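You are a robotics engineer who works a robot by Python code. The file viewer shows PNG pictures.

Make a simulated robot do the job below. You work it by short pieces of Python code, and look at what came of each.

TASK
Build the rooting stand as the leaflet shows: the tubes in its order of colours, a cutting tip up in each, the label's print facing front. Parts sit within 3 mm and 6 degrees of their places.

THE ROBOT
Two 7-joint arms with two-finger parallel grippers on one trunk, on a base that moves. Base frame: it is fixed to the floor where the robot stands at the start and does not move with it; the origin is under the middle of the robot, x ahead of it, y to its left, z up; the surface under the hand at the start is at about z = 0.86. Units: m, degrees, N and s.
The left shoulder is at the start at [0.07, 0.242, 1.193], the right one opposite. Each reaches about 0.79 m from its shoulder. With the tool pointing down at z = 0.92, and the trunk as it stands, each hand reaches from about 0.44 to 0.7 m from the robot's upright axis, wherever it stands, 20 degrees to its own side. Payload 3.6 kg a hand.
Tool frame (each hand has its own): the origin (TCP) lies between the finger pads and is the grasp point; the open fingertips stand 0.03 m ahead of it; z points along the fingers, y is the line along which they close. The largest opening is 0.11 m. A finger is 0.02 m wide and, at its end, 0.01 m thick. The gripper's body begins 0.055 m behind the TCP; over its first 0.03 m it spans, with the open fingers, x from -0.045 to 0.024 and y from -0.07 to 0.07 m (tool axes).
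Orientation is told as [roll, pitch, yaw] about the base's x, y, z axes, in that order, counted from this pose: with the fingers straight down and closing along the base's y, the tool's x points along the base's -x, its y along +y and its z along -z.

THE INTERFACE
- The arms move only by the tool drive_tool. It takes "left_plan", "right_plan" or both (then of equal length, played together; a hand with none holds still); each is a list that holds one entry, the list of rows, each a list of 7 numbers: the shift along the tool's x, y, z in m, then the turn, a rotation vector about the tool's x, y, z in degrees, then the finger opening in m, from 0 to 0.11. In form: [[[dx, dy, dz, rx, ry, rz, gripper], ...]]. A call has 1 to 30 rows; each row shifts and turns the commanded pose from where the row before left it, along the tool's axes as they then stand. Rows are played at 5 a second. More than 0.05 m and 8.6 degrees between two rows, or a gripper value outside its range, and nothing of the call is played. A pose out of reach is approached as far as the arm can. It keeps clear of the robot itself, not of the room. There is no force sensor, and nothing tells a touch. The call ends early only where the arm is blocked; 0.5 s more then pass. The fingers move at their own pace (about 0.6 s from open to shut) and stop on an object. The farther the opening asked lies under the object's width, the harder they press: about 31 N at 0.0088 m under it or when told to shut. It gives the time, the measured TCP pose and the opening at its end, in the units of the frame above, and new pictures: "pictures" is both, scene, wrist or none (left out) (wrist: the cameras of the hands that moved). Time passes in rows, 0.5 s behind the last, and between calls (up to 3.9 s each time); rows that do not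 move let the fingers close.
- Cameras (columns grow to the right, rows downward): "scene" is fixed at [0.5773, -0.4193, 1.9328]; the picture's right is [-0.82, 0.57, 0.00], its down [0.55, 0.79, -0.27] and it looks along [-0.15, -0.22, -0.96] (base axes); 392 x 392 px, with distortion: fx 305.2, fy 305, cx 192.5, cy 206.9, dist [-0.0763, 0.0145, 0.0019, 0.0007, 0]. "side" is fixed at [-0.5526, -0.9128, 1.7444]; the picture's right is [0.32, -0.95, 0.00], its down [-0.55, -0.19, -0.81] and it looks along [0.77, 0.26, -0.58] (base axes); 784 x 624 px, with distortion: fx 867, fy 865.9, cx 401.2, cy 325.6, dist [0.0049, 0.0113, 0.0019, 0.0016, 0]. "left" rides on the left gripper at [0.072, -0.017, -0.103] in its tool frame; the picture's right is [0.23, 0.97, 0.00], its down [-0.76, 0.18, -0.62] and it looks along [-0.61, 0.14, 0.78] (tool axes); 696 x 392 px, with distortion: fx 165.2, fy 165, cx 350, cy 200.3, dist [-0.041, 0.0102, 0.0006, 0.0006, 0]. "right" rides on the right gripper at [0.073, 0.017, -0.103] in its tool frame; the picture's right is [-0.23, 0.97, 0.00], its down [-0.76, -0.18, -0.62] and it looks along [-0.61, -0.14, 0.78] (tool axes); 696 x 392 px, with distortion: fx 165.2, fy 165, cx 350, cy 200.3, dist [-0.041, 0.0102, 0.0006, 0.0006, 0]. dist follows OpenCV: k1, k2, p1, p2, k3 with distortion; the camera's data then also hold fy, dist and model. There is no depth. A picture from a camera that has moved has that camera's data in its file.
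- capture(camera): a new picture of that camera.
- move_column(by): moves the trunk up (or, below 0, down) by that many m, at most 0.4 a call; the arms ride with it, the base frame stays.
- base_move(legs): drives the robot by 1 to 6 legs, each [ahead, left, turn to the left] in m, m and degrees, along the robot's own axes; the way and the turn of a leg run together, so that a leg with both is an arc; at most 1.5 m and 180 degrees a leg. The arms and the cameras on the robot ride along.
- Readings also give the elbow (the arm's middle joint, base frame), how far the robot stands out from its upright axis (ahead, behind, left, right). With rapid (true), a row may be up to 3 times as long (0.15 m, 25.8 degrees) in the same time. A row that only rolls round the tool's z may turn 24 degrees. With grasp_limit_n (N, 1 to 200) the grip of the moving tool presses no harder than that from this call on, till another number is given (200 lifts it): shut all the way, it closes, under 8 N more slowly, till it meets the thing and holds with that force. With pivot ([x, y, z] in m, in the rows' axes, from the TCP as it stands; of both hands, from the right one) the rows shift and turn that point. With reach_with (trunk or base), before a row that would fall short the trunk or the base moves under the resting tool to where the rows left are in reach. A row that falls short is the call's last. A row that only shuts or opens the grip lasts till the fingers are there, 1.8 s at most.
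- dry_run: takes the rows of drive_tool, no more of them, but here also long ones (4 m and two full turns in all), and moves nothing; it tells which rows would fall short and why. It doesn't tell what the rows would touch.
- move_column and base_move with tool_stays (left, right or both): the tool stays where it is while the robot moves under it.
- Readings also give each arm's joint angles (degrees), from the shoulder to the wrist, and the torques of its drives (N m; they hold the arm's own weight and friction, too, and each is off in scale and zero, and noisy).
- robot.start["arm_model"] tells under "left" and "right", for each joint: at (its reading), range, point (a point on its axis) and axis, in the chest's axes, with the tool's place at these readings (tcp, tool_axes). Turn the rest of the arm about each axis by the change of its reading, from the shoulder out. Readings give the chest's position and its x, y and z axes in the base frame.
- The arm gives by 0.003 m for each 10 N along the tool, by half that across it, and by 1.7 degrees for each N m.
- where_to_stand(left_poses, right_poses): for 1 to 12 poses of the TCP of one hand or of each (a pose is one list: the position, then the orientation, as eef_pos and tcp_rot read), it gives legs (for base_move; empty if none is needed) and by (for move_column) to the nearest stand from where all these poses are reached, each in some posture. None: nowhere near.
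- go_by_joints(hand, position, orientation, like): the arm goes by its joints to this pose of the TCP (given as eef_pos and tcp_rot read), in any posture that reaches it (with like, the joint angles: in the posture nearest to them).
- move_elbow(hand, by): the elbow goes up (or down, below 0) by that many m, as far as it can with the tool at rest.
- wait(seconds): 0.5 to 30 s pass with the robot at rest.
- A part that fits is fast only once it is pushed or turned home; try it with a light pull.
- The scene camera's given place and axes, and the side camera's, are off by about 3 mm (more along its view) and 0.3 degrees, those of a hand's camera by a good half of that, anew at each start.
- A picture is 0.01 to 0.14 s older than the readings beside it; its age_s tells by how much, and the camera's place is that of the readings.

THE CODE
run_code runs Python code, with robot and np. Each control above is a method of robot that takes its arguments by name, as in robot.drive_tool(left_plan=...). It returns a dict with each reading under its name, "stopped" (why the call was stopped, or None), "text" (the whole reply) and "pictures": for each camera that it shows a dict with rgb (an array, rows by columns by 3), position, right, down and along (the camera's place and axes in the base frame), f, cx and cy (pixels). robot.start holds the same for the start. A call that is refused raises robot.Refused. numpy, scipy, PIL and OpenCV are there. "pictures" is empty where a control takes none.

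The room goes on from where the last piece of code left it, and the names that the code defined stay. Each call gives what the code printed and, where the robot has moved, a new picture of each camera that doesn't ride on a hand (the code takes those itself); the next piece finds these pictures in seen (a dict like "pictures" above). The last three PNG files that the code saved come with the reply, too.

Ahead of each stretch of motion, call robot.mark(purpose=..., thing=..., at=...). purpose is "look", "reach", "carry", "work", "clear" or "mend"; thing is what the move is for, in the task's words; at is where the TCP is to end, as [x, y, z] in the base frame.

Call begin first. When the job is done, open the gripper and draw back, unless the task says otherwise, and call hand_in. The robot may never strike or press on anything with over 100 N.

Request:
begin()

```text
The code runs in /workdir/runs/start0.
time_s: 0.0
left_eef_pos: [0.3435, -0.0596, 1.1098]
left_tcp_rot: [0.0, 0.1, -0.1]
left_width: 0.1098
left_joint angles: [121.5, 3.2, -91.9, 102.9, 144.5, -101.8, 129.8]
left_joint torques: [8.9, 3.81, 8.67, -1.39, 0.06, 0.0, 0.04]
left_elbow: [0.3568, 0.2307, 1.3158]
right_eef_pos: [0.3256, -0.4678, 1.2119]
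right_tcp_rot: [-0.2, -0.1, -0.2]
right_width: 0.1102
right_joint angles: [25.9, 129.9, -9.6, 108.1, 163.9, -108.0, 42.5]
right_joint torques: [2.92, 12.0, 5.77, -2.44, -0.1, -0.02, -0.11]
right_elbow: [0.0368, -0.4841, 1.3876]
trunk travel left (down, up): [-0.309, 0.454]
robot x, y, heading: [0.0039, -0.0041, -0.2]
stands out: [0.427, 0.274, 0.302, 0.554]
chest position: [0.0503, -0.0008, 1.1964]
chest axes: [[0.9902, 0.0, -0.1397], [0.0, 1.0, 0.0002], [0.1397, -0.0002, 0.9902]]
at 0 s; pictures: scene, side
```

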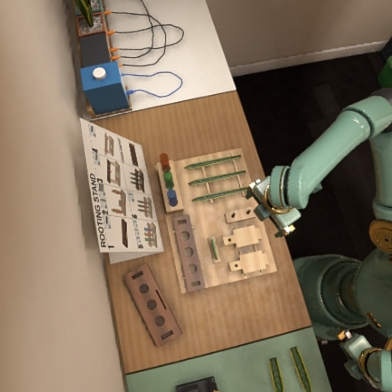

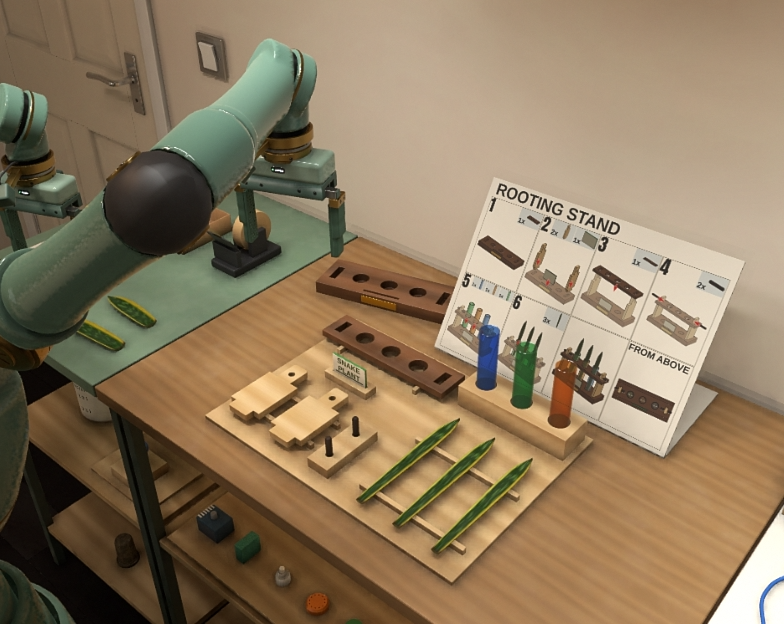

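```python
from PIL import Image
import cv2
print(robot.start.keys())
pics={}
for c in ['scene','side','left','right']:
    r=robot.capture(camera=c)
    p=r['pictures'][c]
    pics[c]=p
    print(c,{k:v for k,v in p.items() if k!='rgb'})
    Image.fromarray(p['rgb']).save(f'{c}0.png')
im=Image.fromarray(pics['side']['rgb']).crop((420,160,760,470)).resize((1360,1240),Image.LANCZOS); im.save('leaf.png')
Image.fromarray(pics['left']['rgb']).resize((1392,784),Image.LANCZOS).save('l.png')
Image.fromarray(pics['scene']['rgb']).crop((60,100,320,360)).resize((1300,1300),Image.LANCZOS).save('s.png')
print(robot.start['arm_model'])
```

```text
dict_keys(['stopped', 'text', 'time_s', 'left_eef_pos', 'left_tcp_rot', 'left_width', 'left_joint angles', 'left_joint torques', 'left_elbow', 'right_eef_pos', 'right_tcp_rot', 'right_width', 'right_joint angles', 'right_joint torques', 'right_elbow', 'trunk travel left (down, up)', 'robot x, y, heading', 'stands out', 'chest position', 'chest axes', 'pictures', 'arm_model'])
scene {'position': array([ 0.5773, -0.4193,  1.9328]), 'right': array([-0.8225,  0.5687,  0.    ]), 'down': array([ 0.5482,  0.7928, -0.2664]), 'along': array([-0.1515, -0.2192, -0.9639]), 'f': 305.2, 'cx': 192.5, 'cy': 206.9, 'fy': 305.0, 'dist': array([-0.0763,  0.0145,  0.0019,  0.0007,  0.    ]), 'model': 'radial', 'age_s': 0.014}
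side {'position': array([-0.5526, -0.9128,  1.7444]), 'right': array([ 0.3204, -0.9473,  0.    ]), 'down': array([-0.5509, -0.1863, -0.8135]), 'along': array([ 0.7706,  0.2606, -0.5816]), 'f': 867.0, 'cx': 401.2, 'cy': 325.6, 'fy': 865.9, 'dist': array([0.0049, 0.0113, 0.0019, 0.0016, 0.    ]), 'model': 'radial', 'age_s': 0.024}
left {'position': array([ 0.271 , -0.0759,  1.2137]), 'right': array([-2.280e-01,  9.736e-01,  9.000e-04]), 'down': array([0.7627, 0.1781, 0.6218]), 'along': array([ 0.6053,  0.1425, -0.7831]), 'f': 165.2, 'cx': 350.0, 'cy': 200.3, 'fy': 165.0, 'dist': array([-0.041 ,  0.0102,  0.0006,  0.0006,  0.    ]), 'model': 'radial', 'age_s': 0.018}
right {'position': array([ 0.2538, -0.4494,  1.3159]), 'right': array([ 0.23  ,  0.9731, -0.002 ]), 'down': array([ 0.7586, -0.1781,  0.6266]), 'along': array([ 0.6096, -0.1456, -0.7793]), 'f': 165.2, 'cx': 350.0, 'cy': 200.3, 'fy': 165.0, 'dist': array([-0.041 ,  0.0102,  0.0006,  0.0006,  0.    ]), 'model': 'radial', 'age_s': 0.032}
{'left': {'at': [121.52, 3.18, -91.94, 102.9, 144.45, -101.75, 129.81], 'range': [[-66.0, 170.0], [-23.0, 147.0], [-147.0, 147.0], [2.0, 144.0], [-164.0, 164.0], [-164.0, 164.0], [-172.0, 172.0]], 'point': [[0.0195, 0.174, 0.0002], [0.0195, 0.242, 0.0002], [0.0991, 0.2472, 0.049], [0.2869, 0.2302, 0.1631], [0.2998, 0.1345, 0.1673], [0.275, -0.0584, 0.1445], [0.2826, -0.0584, 0.09]], 'axis': [[0.0, -1.0, 0.0002], [-0.5232, 0.0002, 0.8522], [-0.8509, -0.0555, -0.5223], [0.5213, 0.0335, -0.8527], [0.1268, 0.9851, 0.1162], [-0.7287, 0.554, 0.4025], [-0.1394, 0.0, 0.9902]], 'slides': [False, False, False, False, False, False, False], 'tcp': [0.3014, -0.0584, -0.0436], 'tool_axes': [[-0.9902, -0.0005, -0.1394], [-0.0005, 1.0, 0.0], [0.1394, 0.0, -0.9902]]}, 'right': {'at': [25.92, 129.88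, -9.57, 108.1, 163.86, -107.97, 42.54], 'range': [[-66.0, 170.0], [-23.0, 147.0], [-147.0, 147.0], [2.0, 144.0], [-164.0, 164.0], [-164.0, 164.0], [-172.0, 172.0]], 'point': [[0.0195, -0.1734, 0.0002], [0.0195, -0.2414, 0.0003], [-0.0068, -0.3133, 0.0542], [-0.0406, -0.4839, 0.1894], [0.0508, -0.4935, 0.2195], [0.2433, -0.4667, 0.2434], [0.2511, -0.4669, 0.189]], 'axis': [[0.0, -1.0, 0.0002], [-0.8992, -0.0001, -0.4375], [-0.2806, -0.7672, 0.5768], [-0.1815, 0.6325, 0.753], [0.983, 0.137, 0.1219], [0.6489, -0.6411, -0.4098], [0.1423, -0.0034, -0.9898]], 'slides': [False, False, False, False, False, False, False], 'tcp': [0.2703, -0.4673, 0.0553], 'tool_axes': [[-0.9898, 0.0022, -0.1423], [0.0027, 1.0, -0.0031], [0.1423, -0.0034, -0.9898]]}}
at 0 s; pictures: leaf.png, l.png, s.png
```

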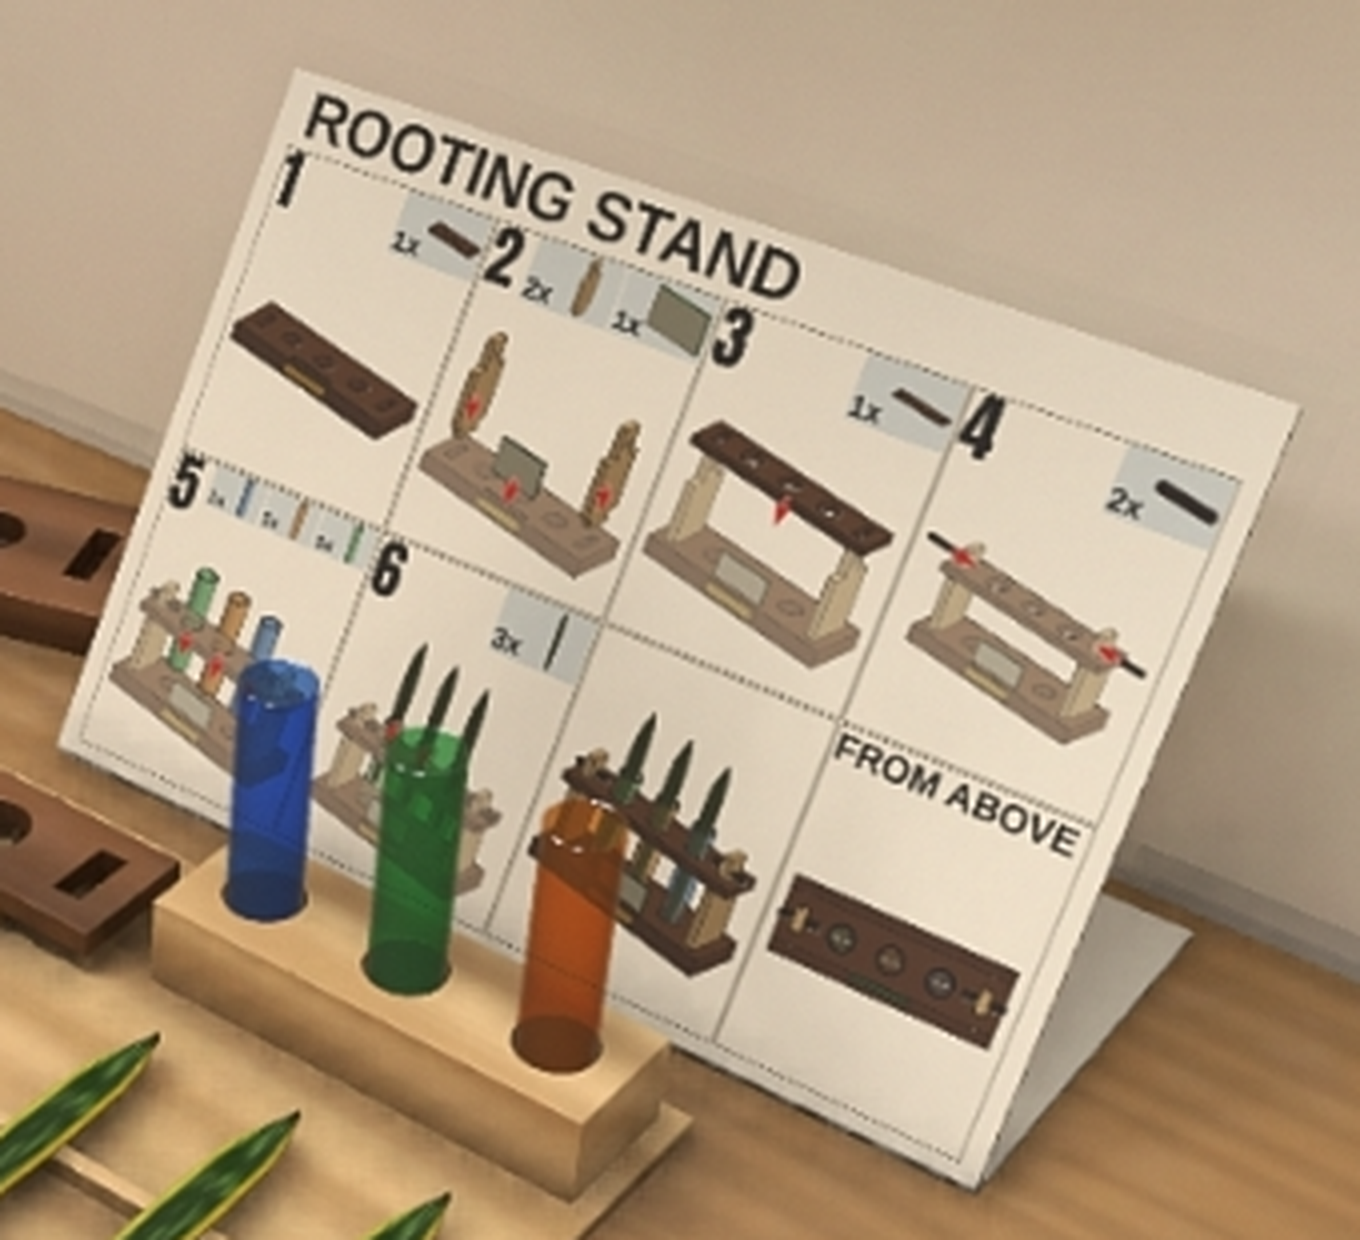

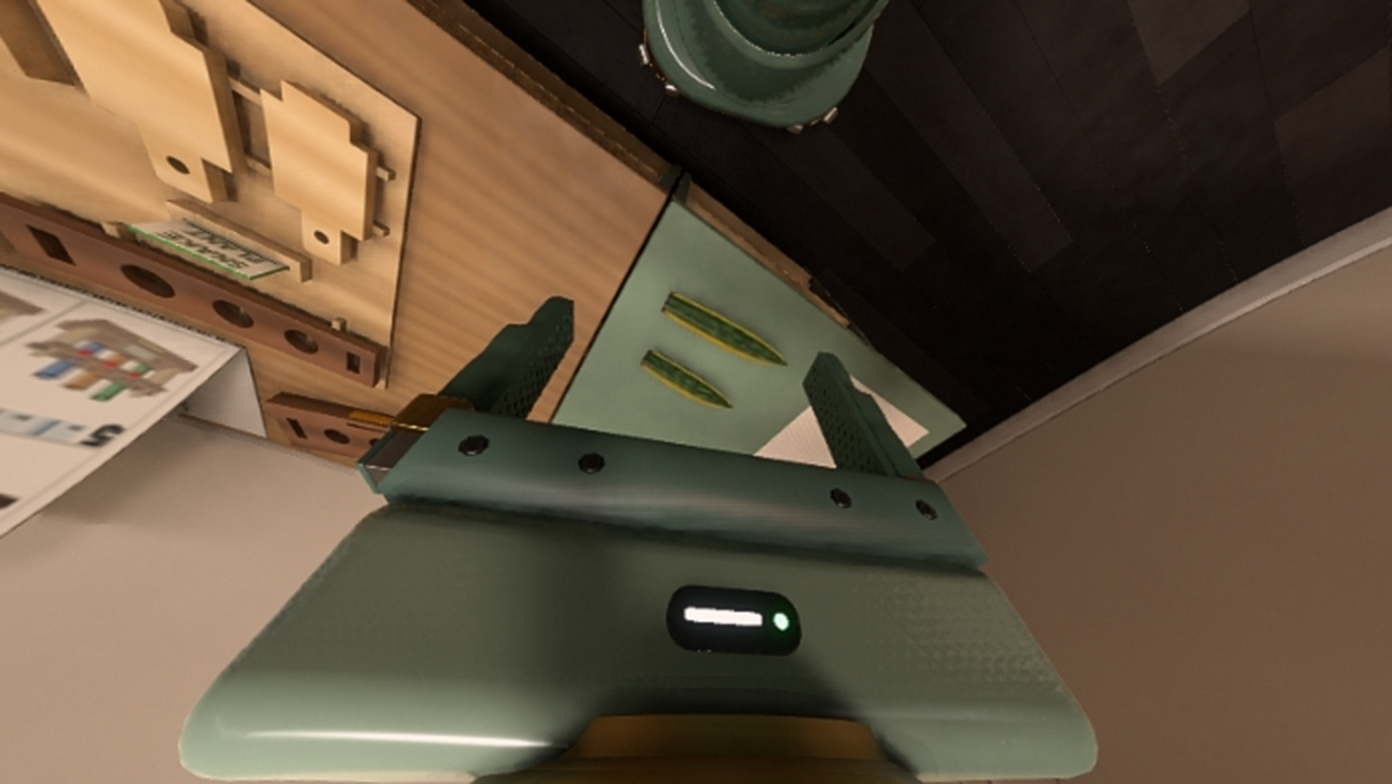

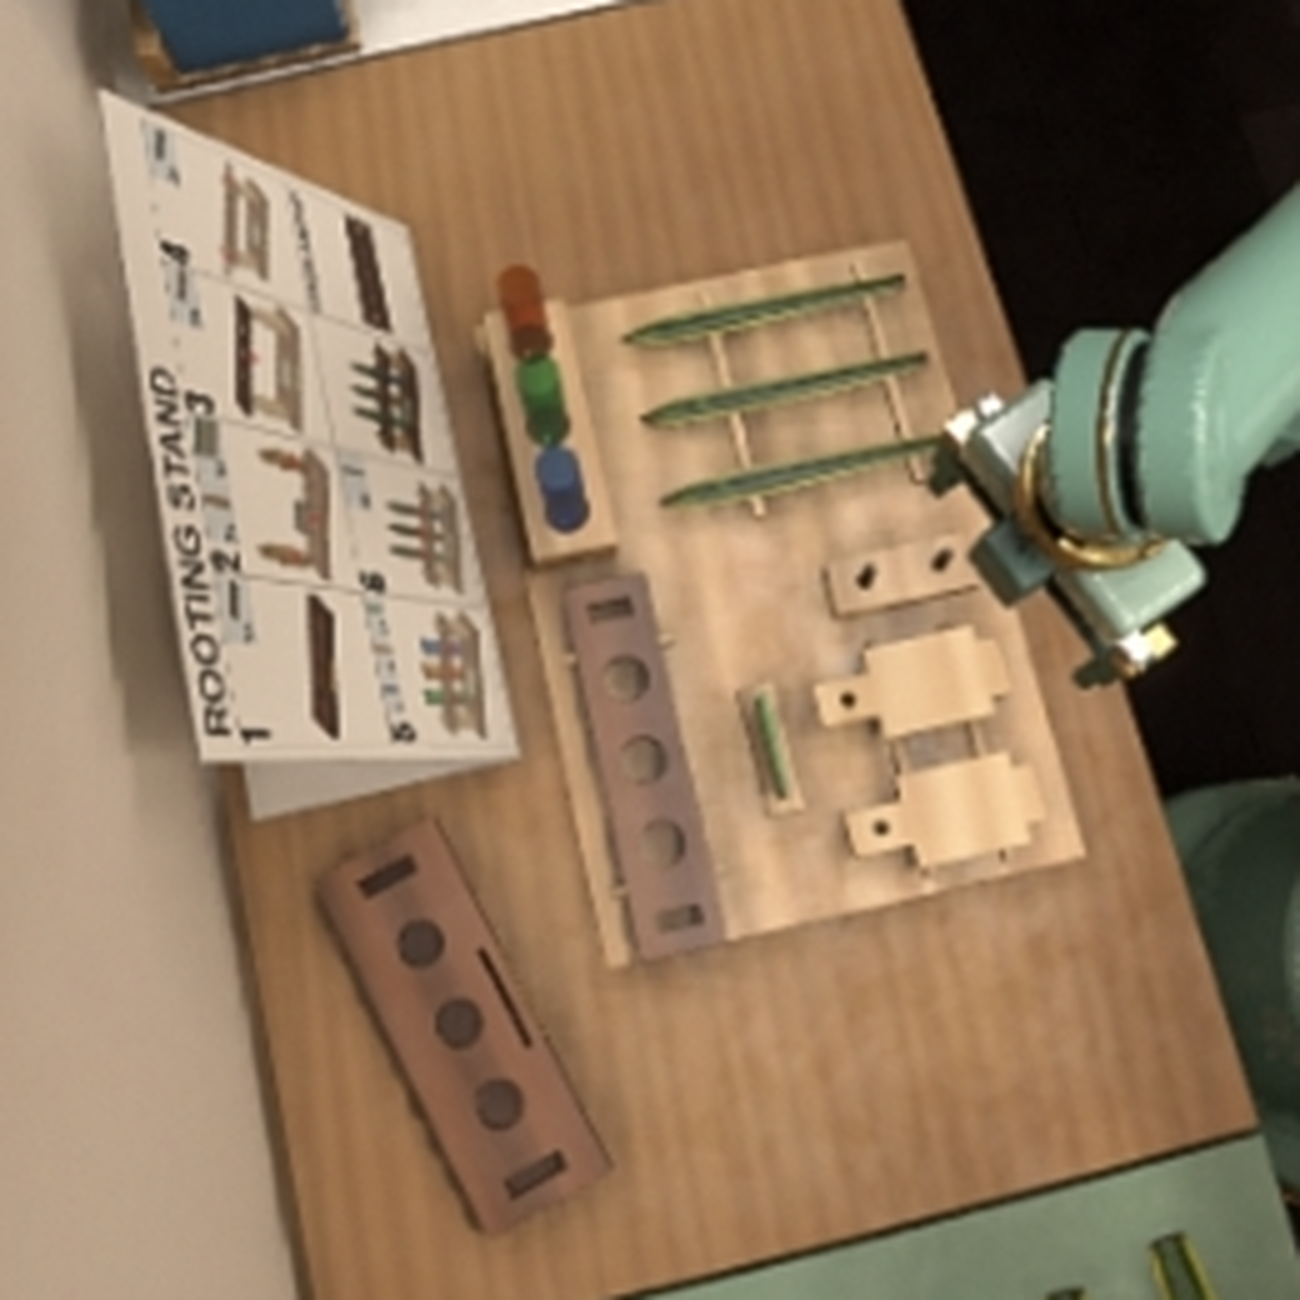

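```python
def K(p): return np.array([[p['f'],0,p['cx']],[0,p.get('fy',p['f']),p['cy']],[0,0,1.]])
def Rc(p):
    R=np.array([p['right'],p['down'],p['along']],float)
    u,s,vt=np.linalg.svd(R); return u@vt
def proj(p,X):
    X=np.atleast_2d(np.array(X,float))
    c=(X-np.array(p['position']))@Rc(p).T
    x=c[:,0]/c[:,2]; y=c[:,1]/c[:,2]
    k1,k2,p1,p2,k3=p['dist']; r2=x*x+y*y
    rad=1+k1*r2+k2*r2**2+k3*r2**3
    xd=x*rad+2*p1*x*y+p2*(r2+2*x*x); yd=y*rad+p1*(r2+2*y*y)+2*p2*x*y
    return np.stack([p['f']*xd+p['cx'],p['fy']*yd+p['cy']],1)
def ray(p,uv):
    uv=np.array(uv,float).reshape(-1,1,2)
    n=cv2.undistortPointsIter(uv,K(p),np.array(p['dist'],float),None,None,(cv2.TERM_CRITERIA_COUNT|cv2.TERM_CRITERIA_EPS,100,1e-10)).reshape(-1,2)
    d=np.c_[n,np.ones(len(n))]@Rc(p)
    return d/np.linalg.norm(d,axis=1,keepdims=True)
def onz(p,uv,z):
    d=ray(p,uv); o=np.array(p['position'])
    r=o+d*((z-o[2])/d[:,2])[:,None]
    return r[0] if len(r)==1 else r
def tri(obs):
    A=np.zeros((3,3));b=np.zeros(3)
    for p,uv in obs:
        d=ray(p,uv)[0]; M=np.eye(3)-np.outer(d,d); A+=M; b+=M@np.array(p['position'])
    X=np.linalg.solve(A,b)
    return X,[np.round(proj(p,X)[0]-np.array(uv),1) for p,uv in obs]
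from PIL import ImageDraw
def crop(p,box,s,name,grid=10,pts=None,lines=None):
    x0,y0,x1,y1=box
    rgb=p['rgb'] if isinstance(p,dict) else p
    im=Image.fromarray(rgb).crop(box).resize((int((x1-x0)*s),int((y1-y0)*s)),Image.BICUBIC)
    d=ImageDraw.Draw(im)
    f=lambda u,v:((u-x0+0.5)*s,(v-y0+0.5)*s)
    if grid:
        for u in range((x0//grid+1)*grid,x1,grid):
            X,_=f(u,0); d.line([(X,0),(X,8)],fill=(255,255,0)); d.text((X+2,8),str(u),fill=(255,255,0))
        for v in range((y0//grid+1)*grid,y1,grid):
            _,Y=f(0,v); d.line([(0,Y),(8,Y)],fill=(255,255,0)); d.text((10,Y-4),str(v),fill=(255,255,0))
    if pts is not None:
        for u,v in pts:
            X,Y=f(u,v); d.ellipse([X-2,Y-2,X+2,Y+2],outline=(0,255,255))
    if lines is not None:
        for L in lines:
            d.line([f(u,v) for u,v in L],fill=(0,255,255),width=1)
    im.save(name)
np.set_printoptions(precision=4,suppress=True,linewidth=150)
crop(pics['side'],(200,300,420,490),6,'a.png')
crop(pics['side'],(300,240,500,410),7,'b.png')
crop(pics['side'],(340,300,610,590),4.5,'c.png')
```

```text
at 0 s; pictures: a.png, b.png, c.png
```

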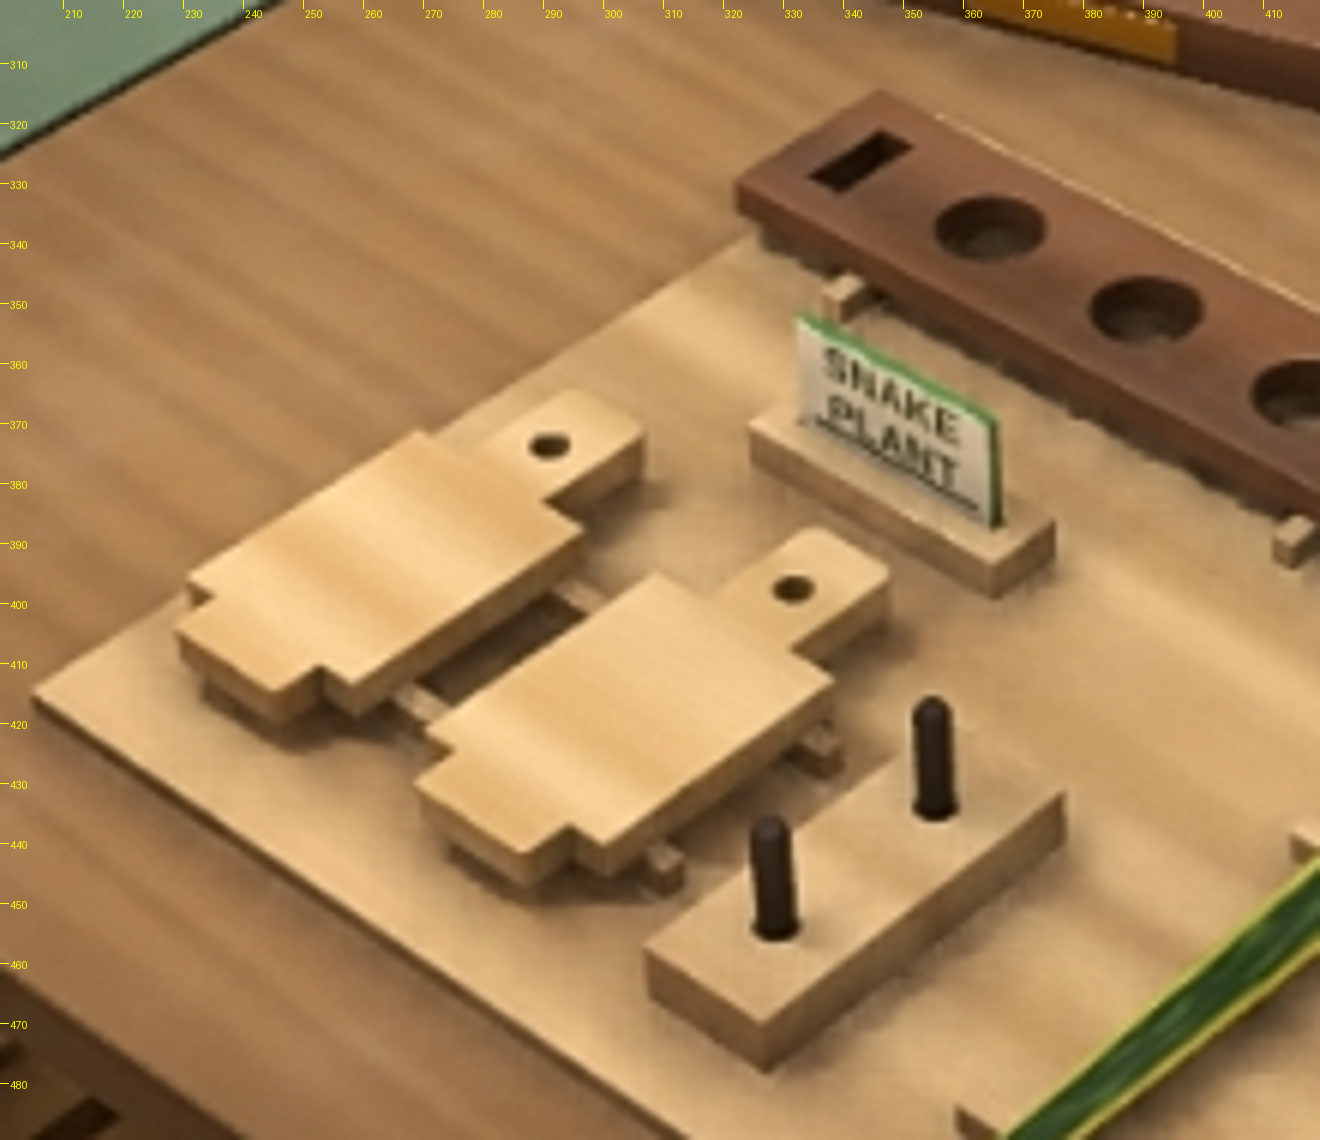

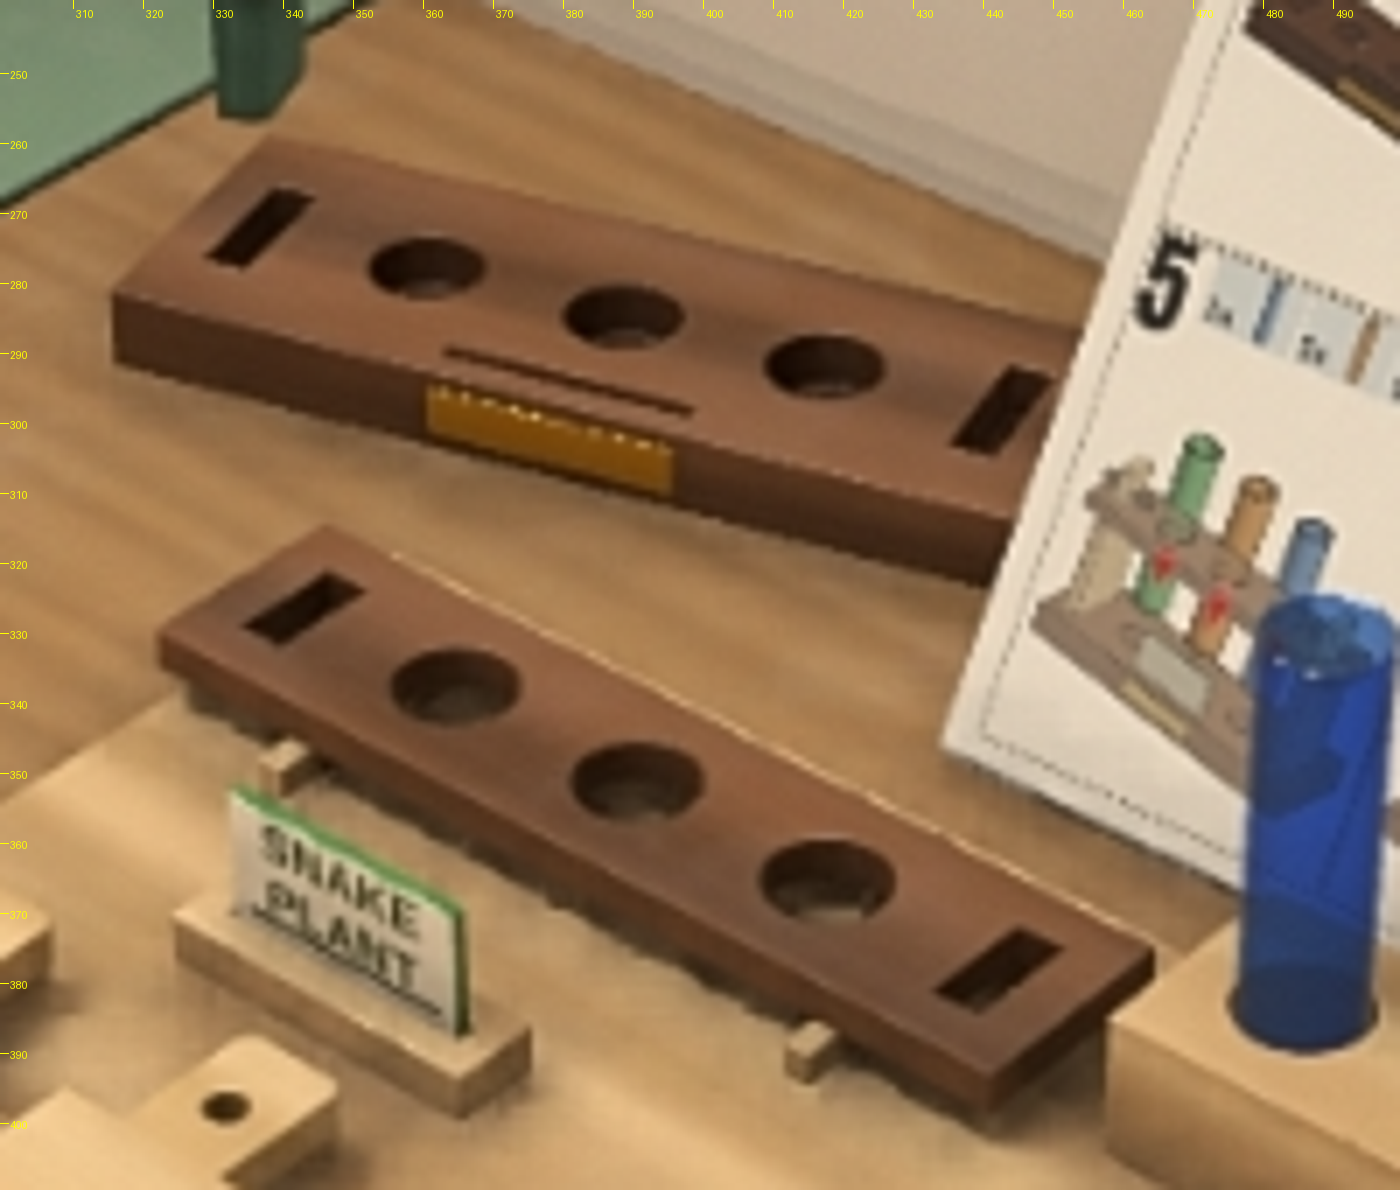

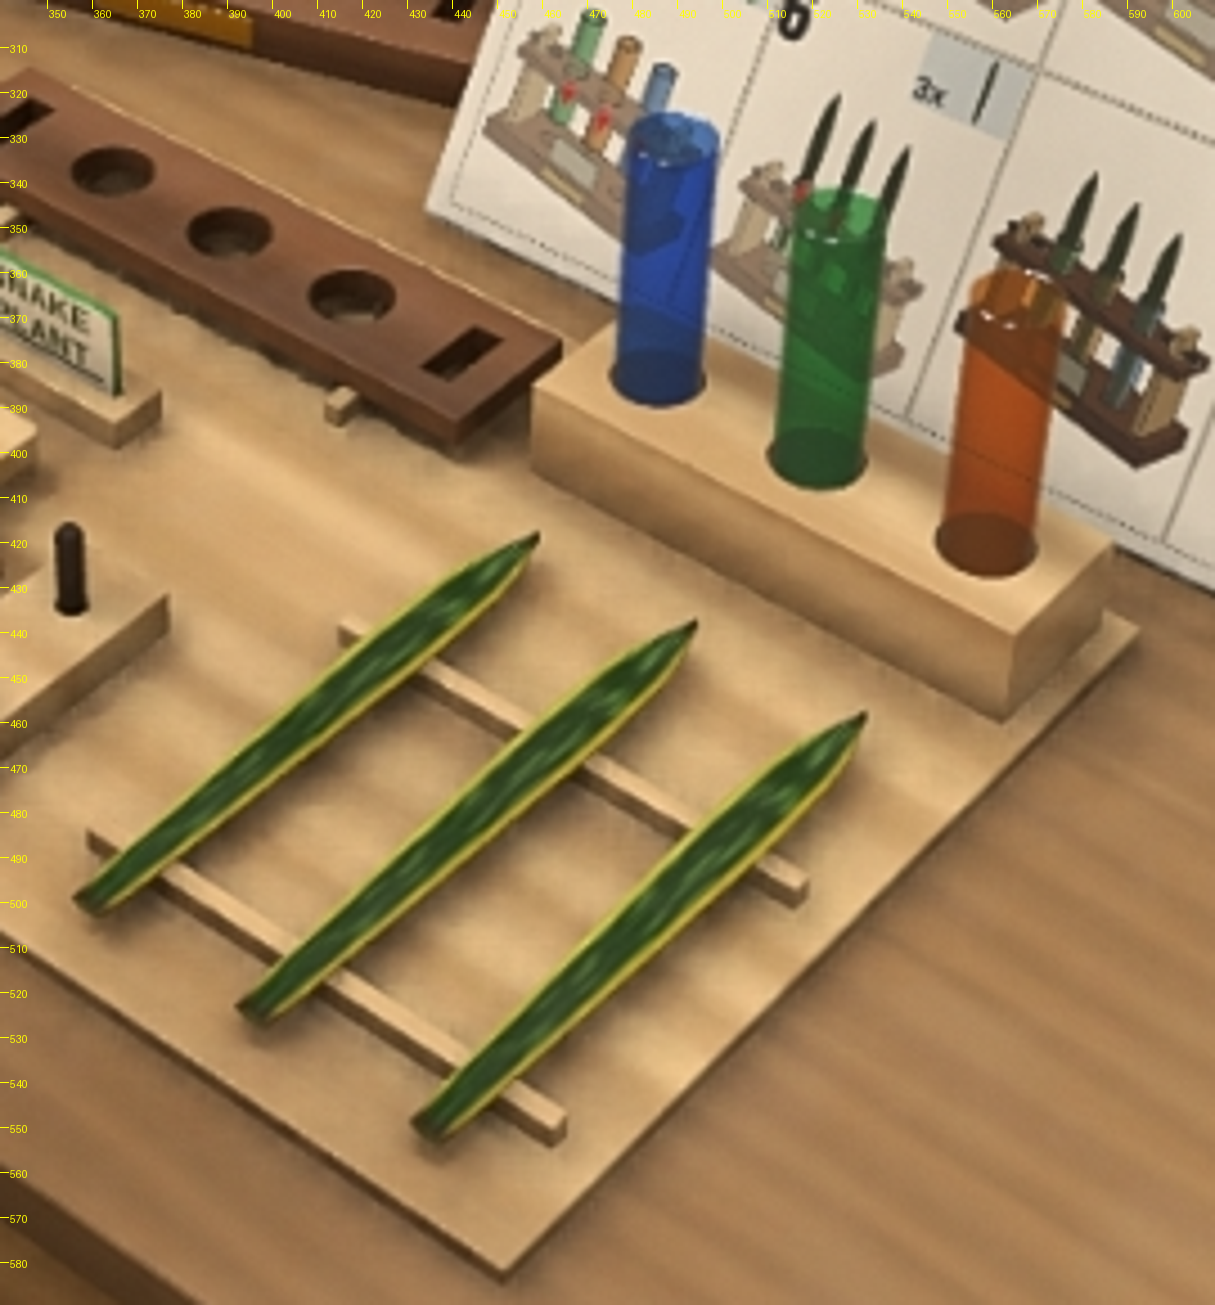

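```python
# average several captures to reduce grain
def cap(c,n=1):
    ps=[robot.capture(camera=c)['pictures'][c] for i in range(n)]
    p=dict(ps[-1]); p['rgb']=np.mean([q['rgb'] for q in ps],0).round().astype(np.uint8)
    p['t']=None
    return p
a=cap('scene');b=cap('scene');print(np.abs(a['rgb'].astype(int)-b['rgb']).mean())
a=cap('side');b=cap('side');print(np.abs(a['rgb'].astype(int)-b['rgb']).mean())
S=pics['scene'];D=pics['side']
crop(S,(165,195,285,305),11,'a.png')
crop(S,(110,250,210,355),12,'b.png')
crop(S,(145,135,265,225),11,'c.png')
```

```text
0.8143763883104262
0.8633234944618873
at 0 s; pictures: a.png, b.png, c.png
```

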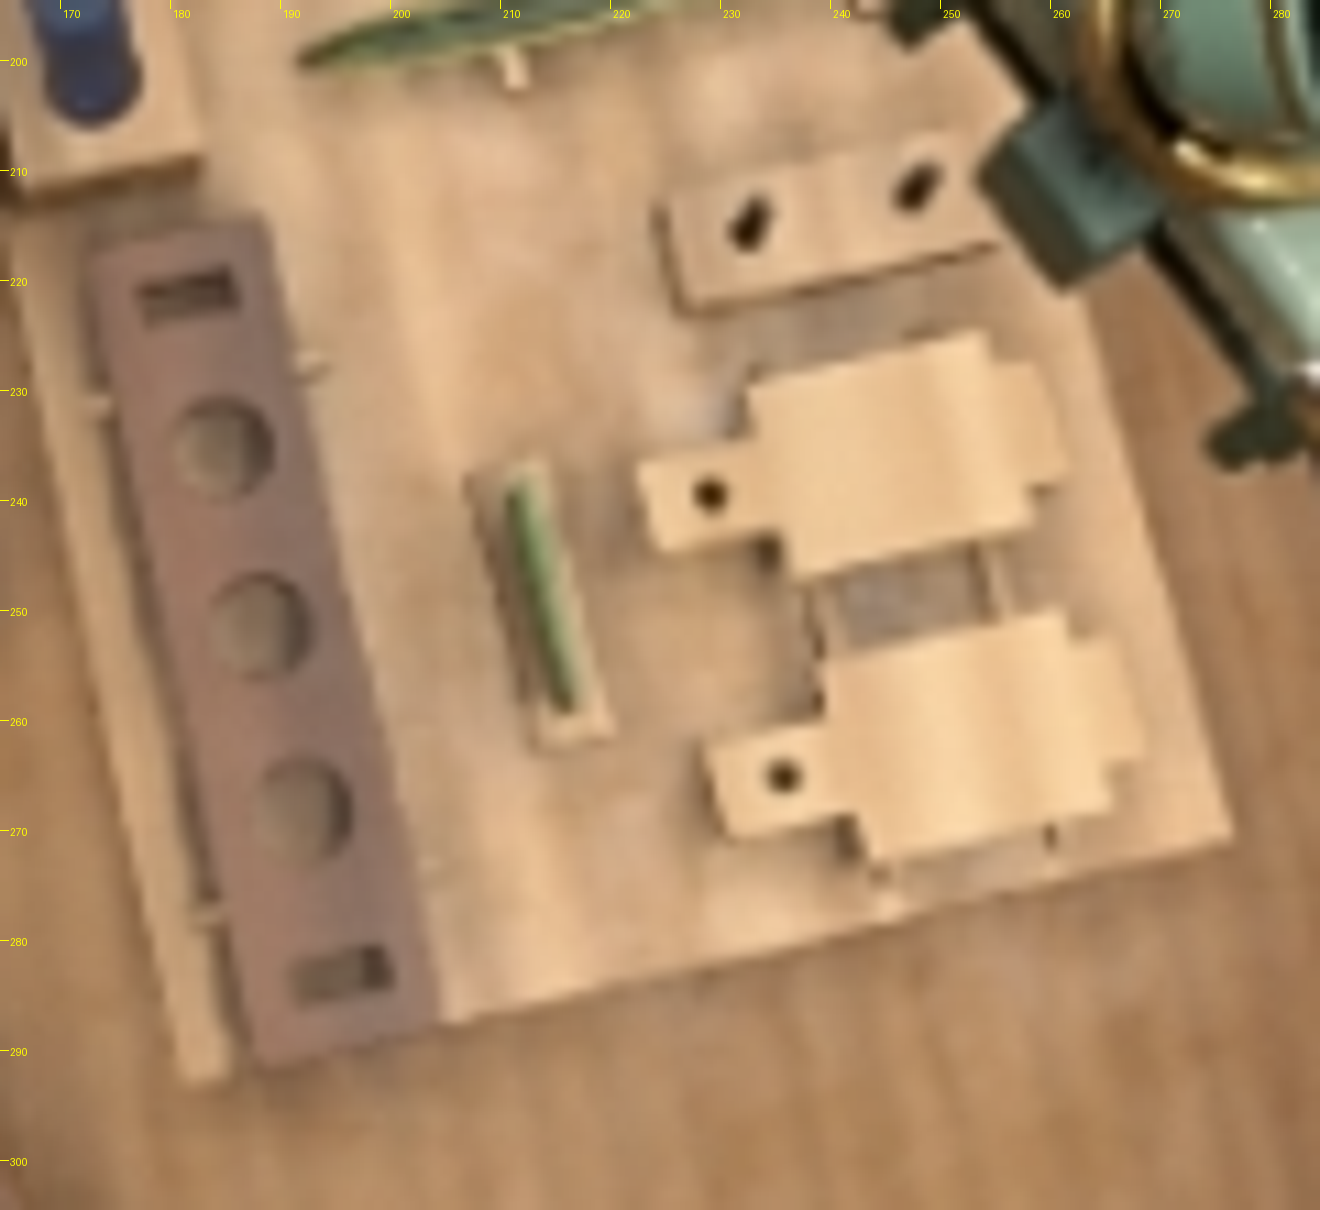

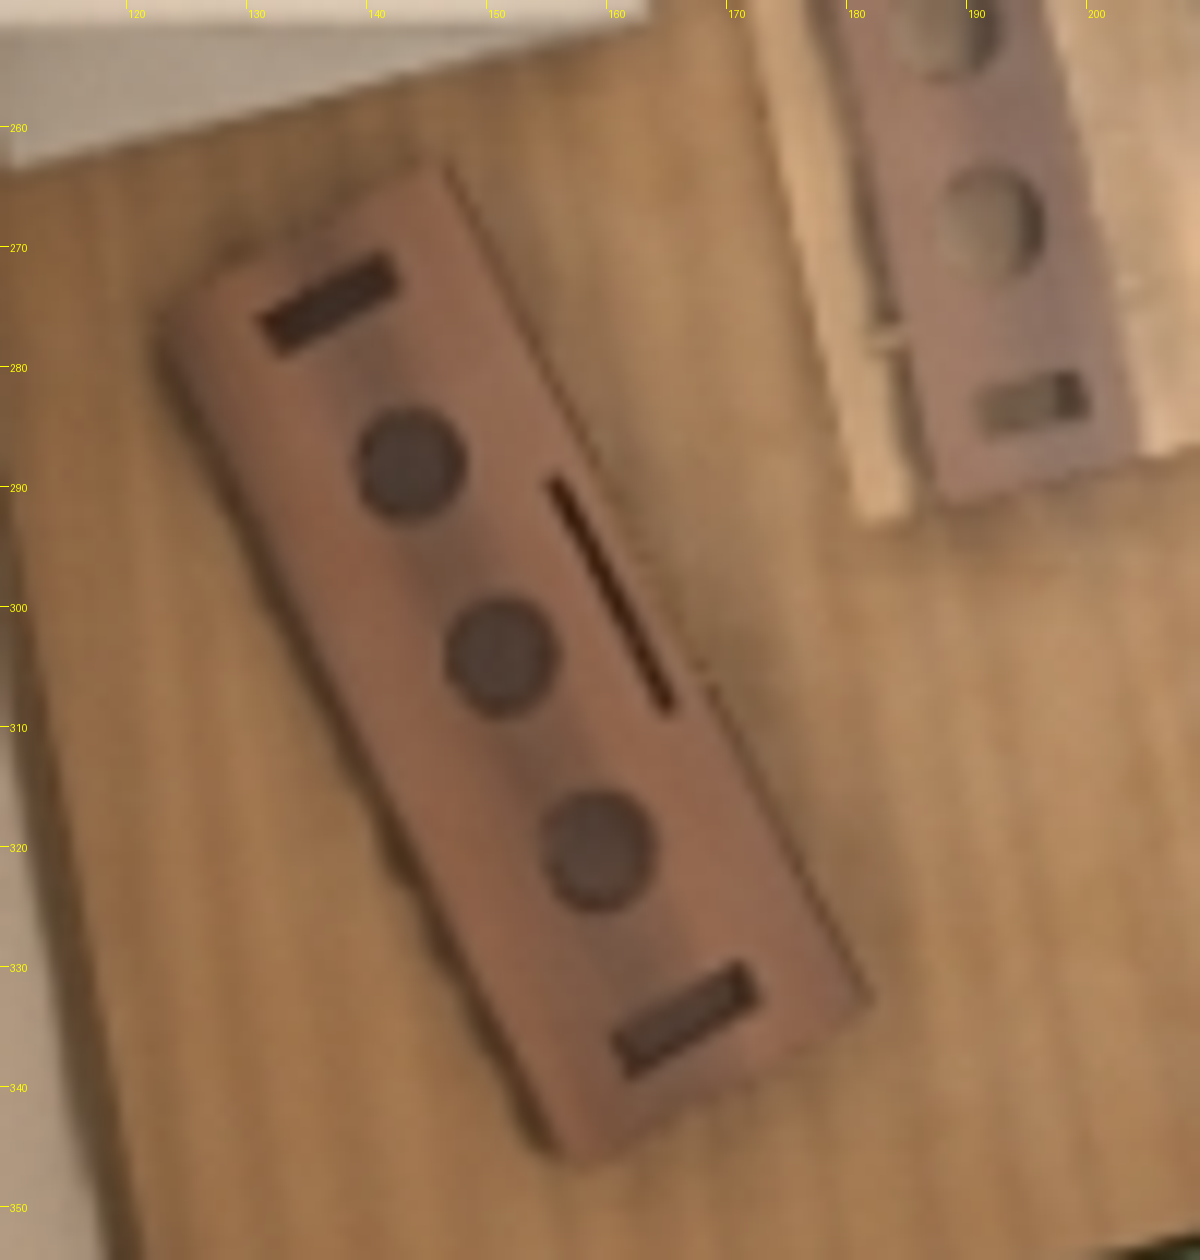

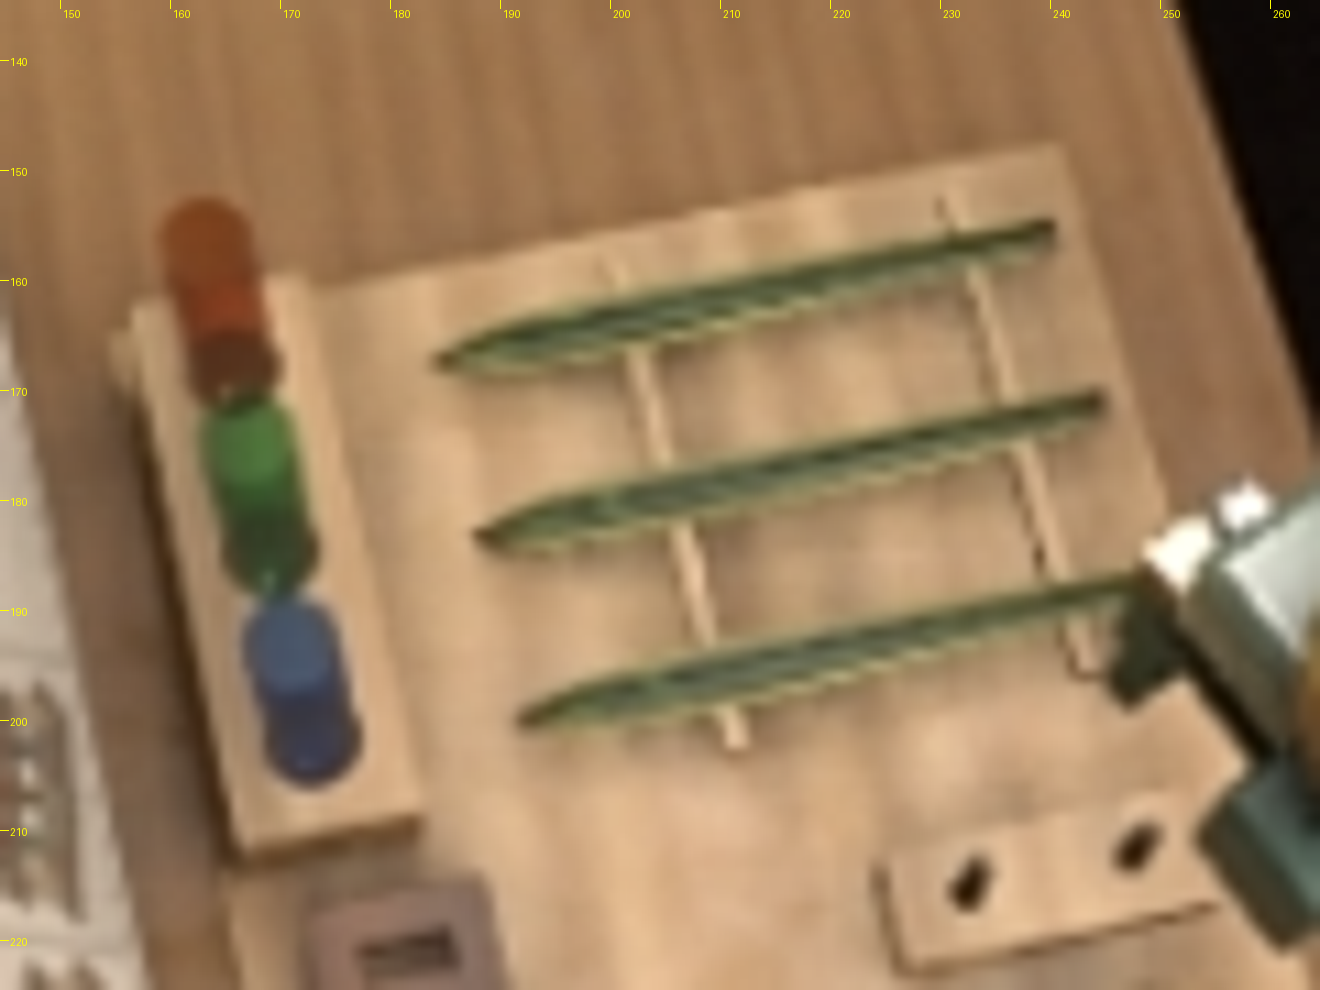

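```python
S=cap('scene',8);D=cap('side',8); L0=cap('left',4); R0=cap('right',4)
def sa(x,y): return (165+x/11-0.5,195+y/11-0.5)
def sb(x,y): return (110+x/12-0.5,250+y/12-0.5)
def sc(x,y): return (145+x/11-0.5,135+y/11-0.5)
def da(x,y): return (200+x/6-0.5,300+y/6-0.5)
def db(x,y): return (300+x/7-0.5,240+y/7-0.5)
def dc(x,y): return (340+x/4.5-0.5,300+y/4.5-0.5)
F={
'up1 hole':(sa(783,776),da(549,446)),
'up2 hole':(sa(710,494),da(793,589)),
'board c1':(sa(1232,836),da(33,692)),
'board c2':(sc(1060,143),dc(503,1272)),
'rail h1':(sa(303,811),db(456,688)),
'rail h2':(sa(262,627),db(637,782)),
'rail h3':(sa(224,446),db(827,882)),
'rail s1':(sa(342,975),db(303,608)),
'rail s2':(sa(188,297),db(1000,969)),
'base h1':(sb(598,850),db(427,268)),
'base h2':(sb(502,656),db(624,317)),
'base h3':(sb(410,464),db(824,366)),
'base s1':(sb(686,1020),db(260,228)),
'base s2':(sb(328,304),db(1002,409)),
'lab slot1':(sb(668,712),db(445,351)),
'lab slot2':(sb(554,480),db(692,412)),
'label top1':(sa(567,712),da(803,315)),
'label top2':(sa(520,478),da(993,420)),
'peg1 base':(sa(746,235),da(935,808)),
'peg2 base':(sa(912,197),da(776,928)),
'peg1 top':(sa(756,205),da(932,705)),
'peg2 top':(sa(927,172),da(769,824)),
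'tip1':(sc(517,720),dc(540,535)),
'tip2':(sc(474,537),dc(697,622)),
'tip3':(sc(432,361),dc(867,714)),
'butt2':(sc(1104,400),dc(250,1012)),
'butt3':(sc(1054,231),dc(425,1128)),
'blue top':(sc(289,643),dc(673,138)),
'green top':(sc(245,438),dc(840,212)),
'orange top':(sc(205,243),dc(1018,297)),
'blue base':(sc(312,737),dc(658,378)),
'green base':(sc(270,548),dc(817,459)),
'orange base':(sc(234,366),dc(987,545)),
}
P={}
for k,(a,b) in F.items():
    X,e=tri([(S,a),(D,b)]);P[k]=X;print(k,X,e)
Image.fromarray(R0['rgb']).resize((1392,784),Image.LANCZOS).save('r.png')
```

```text
up1 hole [ 0.4079 -0.4048  0.8836] [array([0.3, 0.2]), array([ 0.7, -0. ])]
up2 hole [ 0.3743 -0.4884  0.884 ] [array([0.3, 0.2]), array([ 0.8, -0. ])]
board c1 [ 0.299  -0.3083  0.8612] [array([0.2, 0.1]), array([0.5, 0. ])]
board c2 [ 0.1194 -0.7516  0.8628] [array([0.2, 0.1]), array([ 0.7, -0.1])]
rail h1 [ 0.5359 -0.4808  0.8832] [array([0.2, 0.1]), array([ 0.5, -0. ])]
rail h2 [ 0.5142 -0.5345  0.8837] [array([0.2, 0.1]), array([ 0.6, -0.1])]
rail h3 [ 0.4918 -0.5884  0.8843] [array([0.2, 0.1]), array([ 0.6, -0.1])]
rail s1 [ 0.5544 -0.4337  0.8835] [array([0.1, 0.1]), array([ 0.3, -0. ])]
rail s2 [ 0.4741 -0.6348  0.8844] [array([0.2, 0.1]), array([ 0.6, -0.1])]
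base h1 [ 0.7208 -0.4027  0.8753] [array([0.2, 0.1]), array([ 0.4, -0. ])]
base h2 [ 0.7145 -0.4607  0.8755] [array([0.2, 0.1]), array([ 0.5, -0.1])]
base h3 [ 0.7074 -0.5186  0.8768] [array([0.3, 0.2]), array([ 0.6, -0.1])]
base s1 [ 0.7255 -0.3524  0.875 ] [array([0.1, 0.1]), array([ 0.3, -0. ])]
base s2 [ 0.7027 -0.5686  0.8771] [array([0.4, 0.2]), array([ 0.8, -0.1])]
lab slot1 [ 0.6846 -0.4219  0.8752] [array([0.3, 0.2]), array([ 0.6, -0.1])]
lab slot2 [ 0.6765 -0.4924  0.8762] [array([0.2, 0.1]), array([ 0.4, -0. ])]
label top1 [ 0.4543 -0.4585  0.9067] [array([0.1, 0.1]), array([ 0.3, -0. ])]
label top2 [ 0.4246 -0.5242  0.9102] [array([0.2, 0.1]), array([ 0.6, -0. ])]
peg1 base [ 0.3138 -0.5502  0.8798] [array([0.2, 0.1]), array([ 0.7, -0. ])]
peg2 base [ 0.2621 -0.5297  0.8807] [array([0.2, 0.1]), array([ 0.6, -0. ])]
peg1 top [ 0.3136 -0.5513  0.9137] [array([0.4, 0.2]), array([ 1.1, -0.1])]
peg2 top [ 0.2629 -0.5297  0.9133] [array([0.3, 0.2]), array([ 0.8, -0. ])]
tip1 [ 0.3994 -0.683   0.8762] [array([0., 0.]), array([ 0., -0.])]
tip2 [ 0.3748 -0.743   0.8767] [array([0.1, 0.1]), array([ 0.4, -0.1])]
tip3 [ 0.3507 -0.8035  0.8768] [array([0.1, 0.1]), array([ 0.4, -0.1])]
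butt2 [ 0.1718 -0.6611  0.8788] [array([0.4, 0.2]), array([ 1.3, -0.1])]
butt3 [ 0.1478 -0.7208  0.8784] [array([0.3, 0.2]), array([ 1.2, -0.1])]
blue top [ 0.4615 -0.7069  1.0028] [array([0.4, 0.3]), array([ 1.1, -0.2])]
green top [ 0.4371 -0.767   1.0046] [array([0.4, 0.3]), array([ 1.2, -0.3])]
orange top [ 0.4125 -0.8272  1.0041] [array([0.3, 0.3]), array([ 1. , -0.3])]
blue base [ 0.4606 -0.7077  0.9029] [array([0.3, 0.2]), array([ 0.9, -0.2])]
green base [ 0.4362 -0.7682  0.9035] [array([0.4, 0.3]), array([ 1.2, -0.3])]
orange base [ 0.4111 -0.8285  0.9042] [array([0.3, 0.2]), array([ 1. , -0.2])]
at 0 s; pictures: r.png
```

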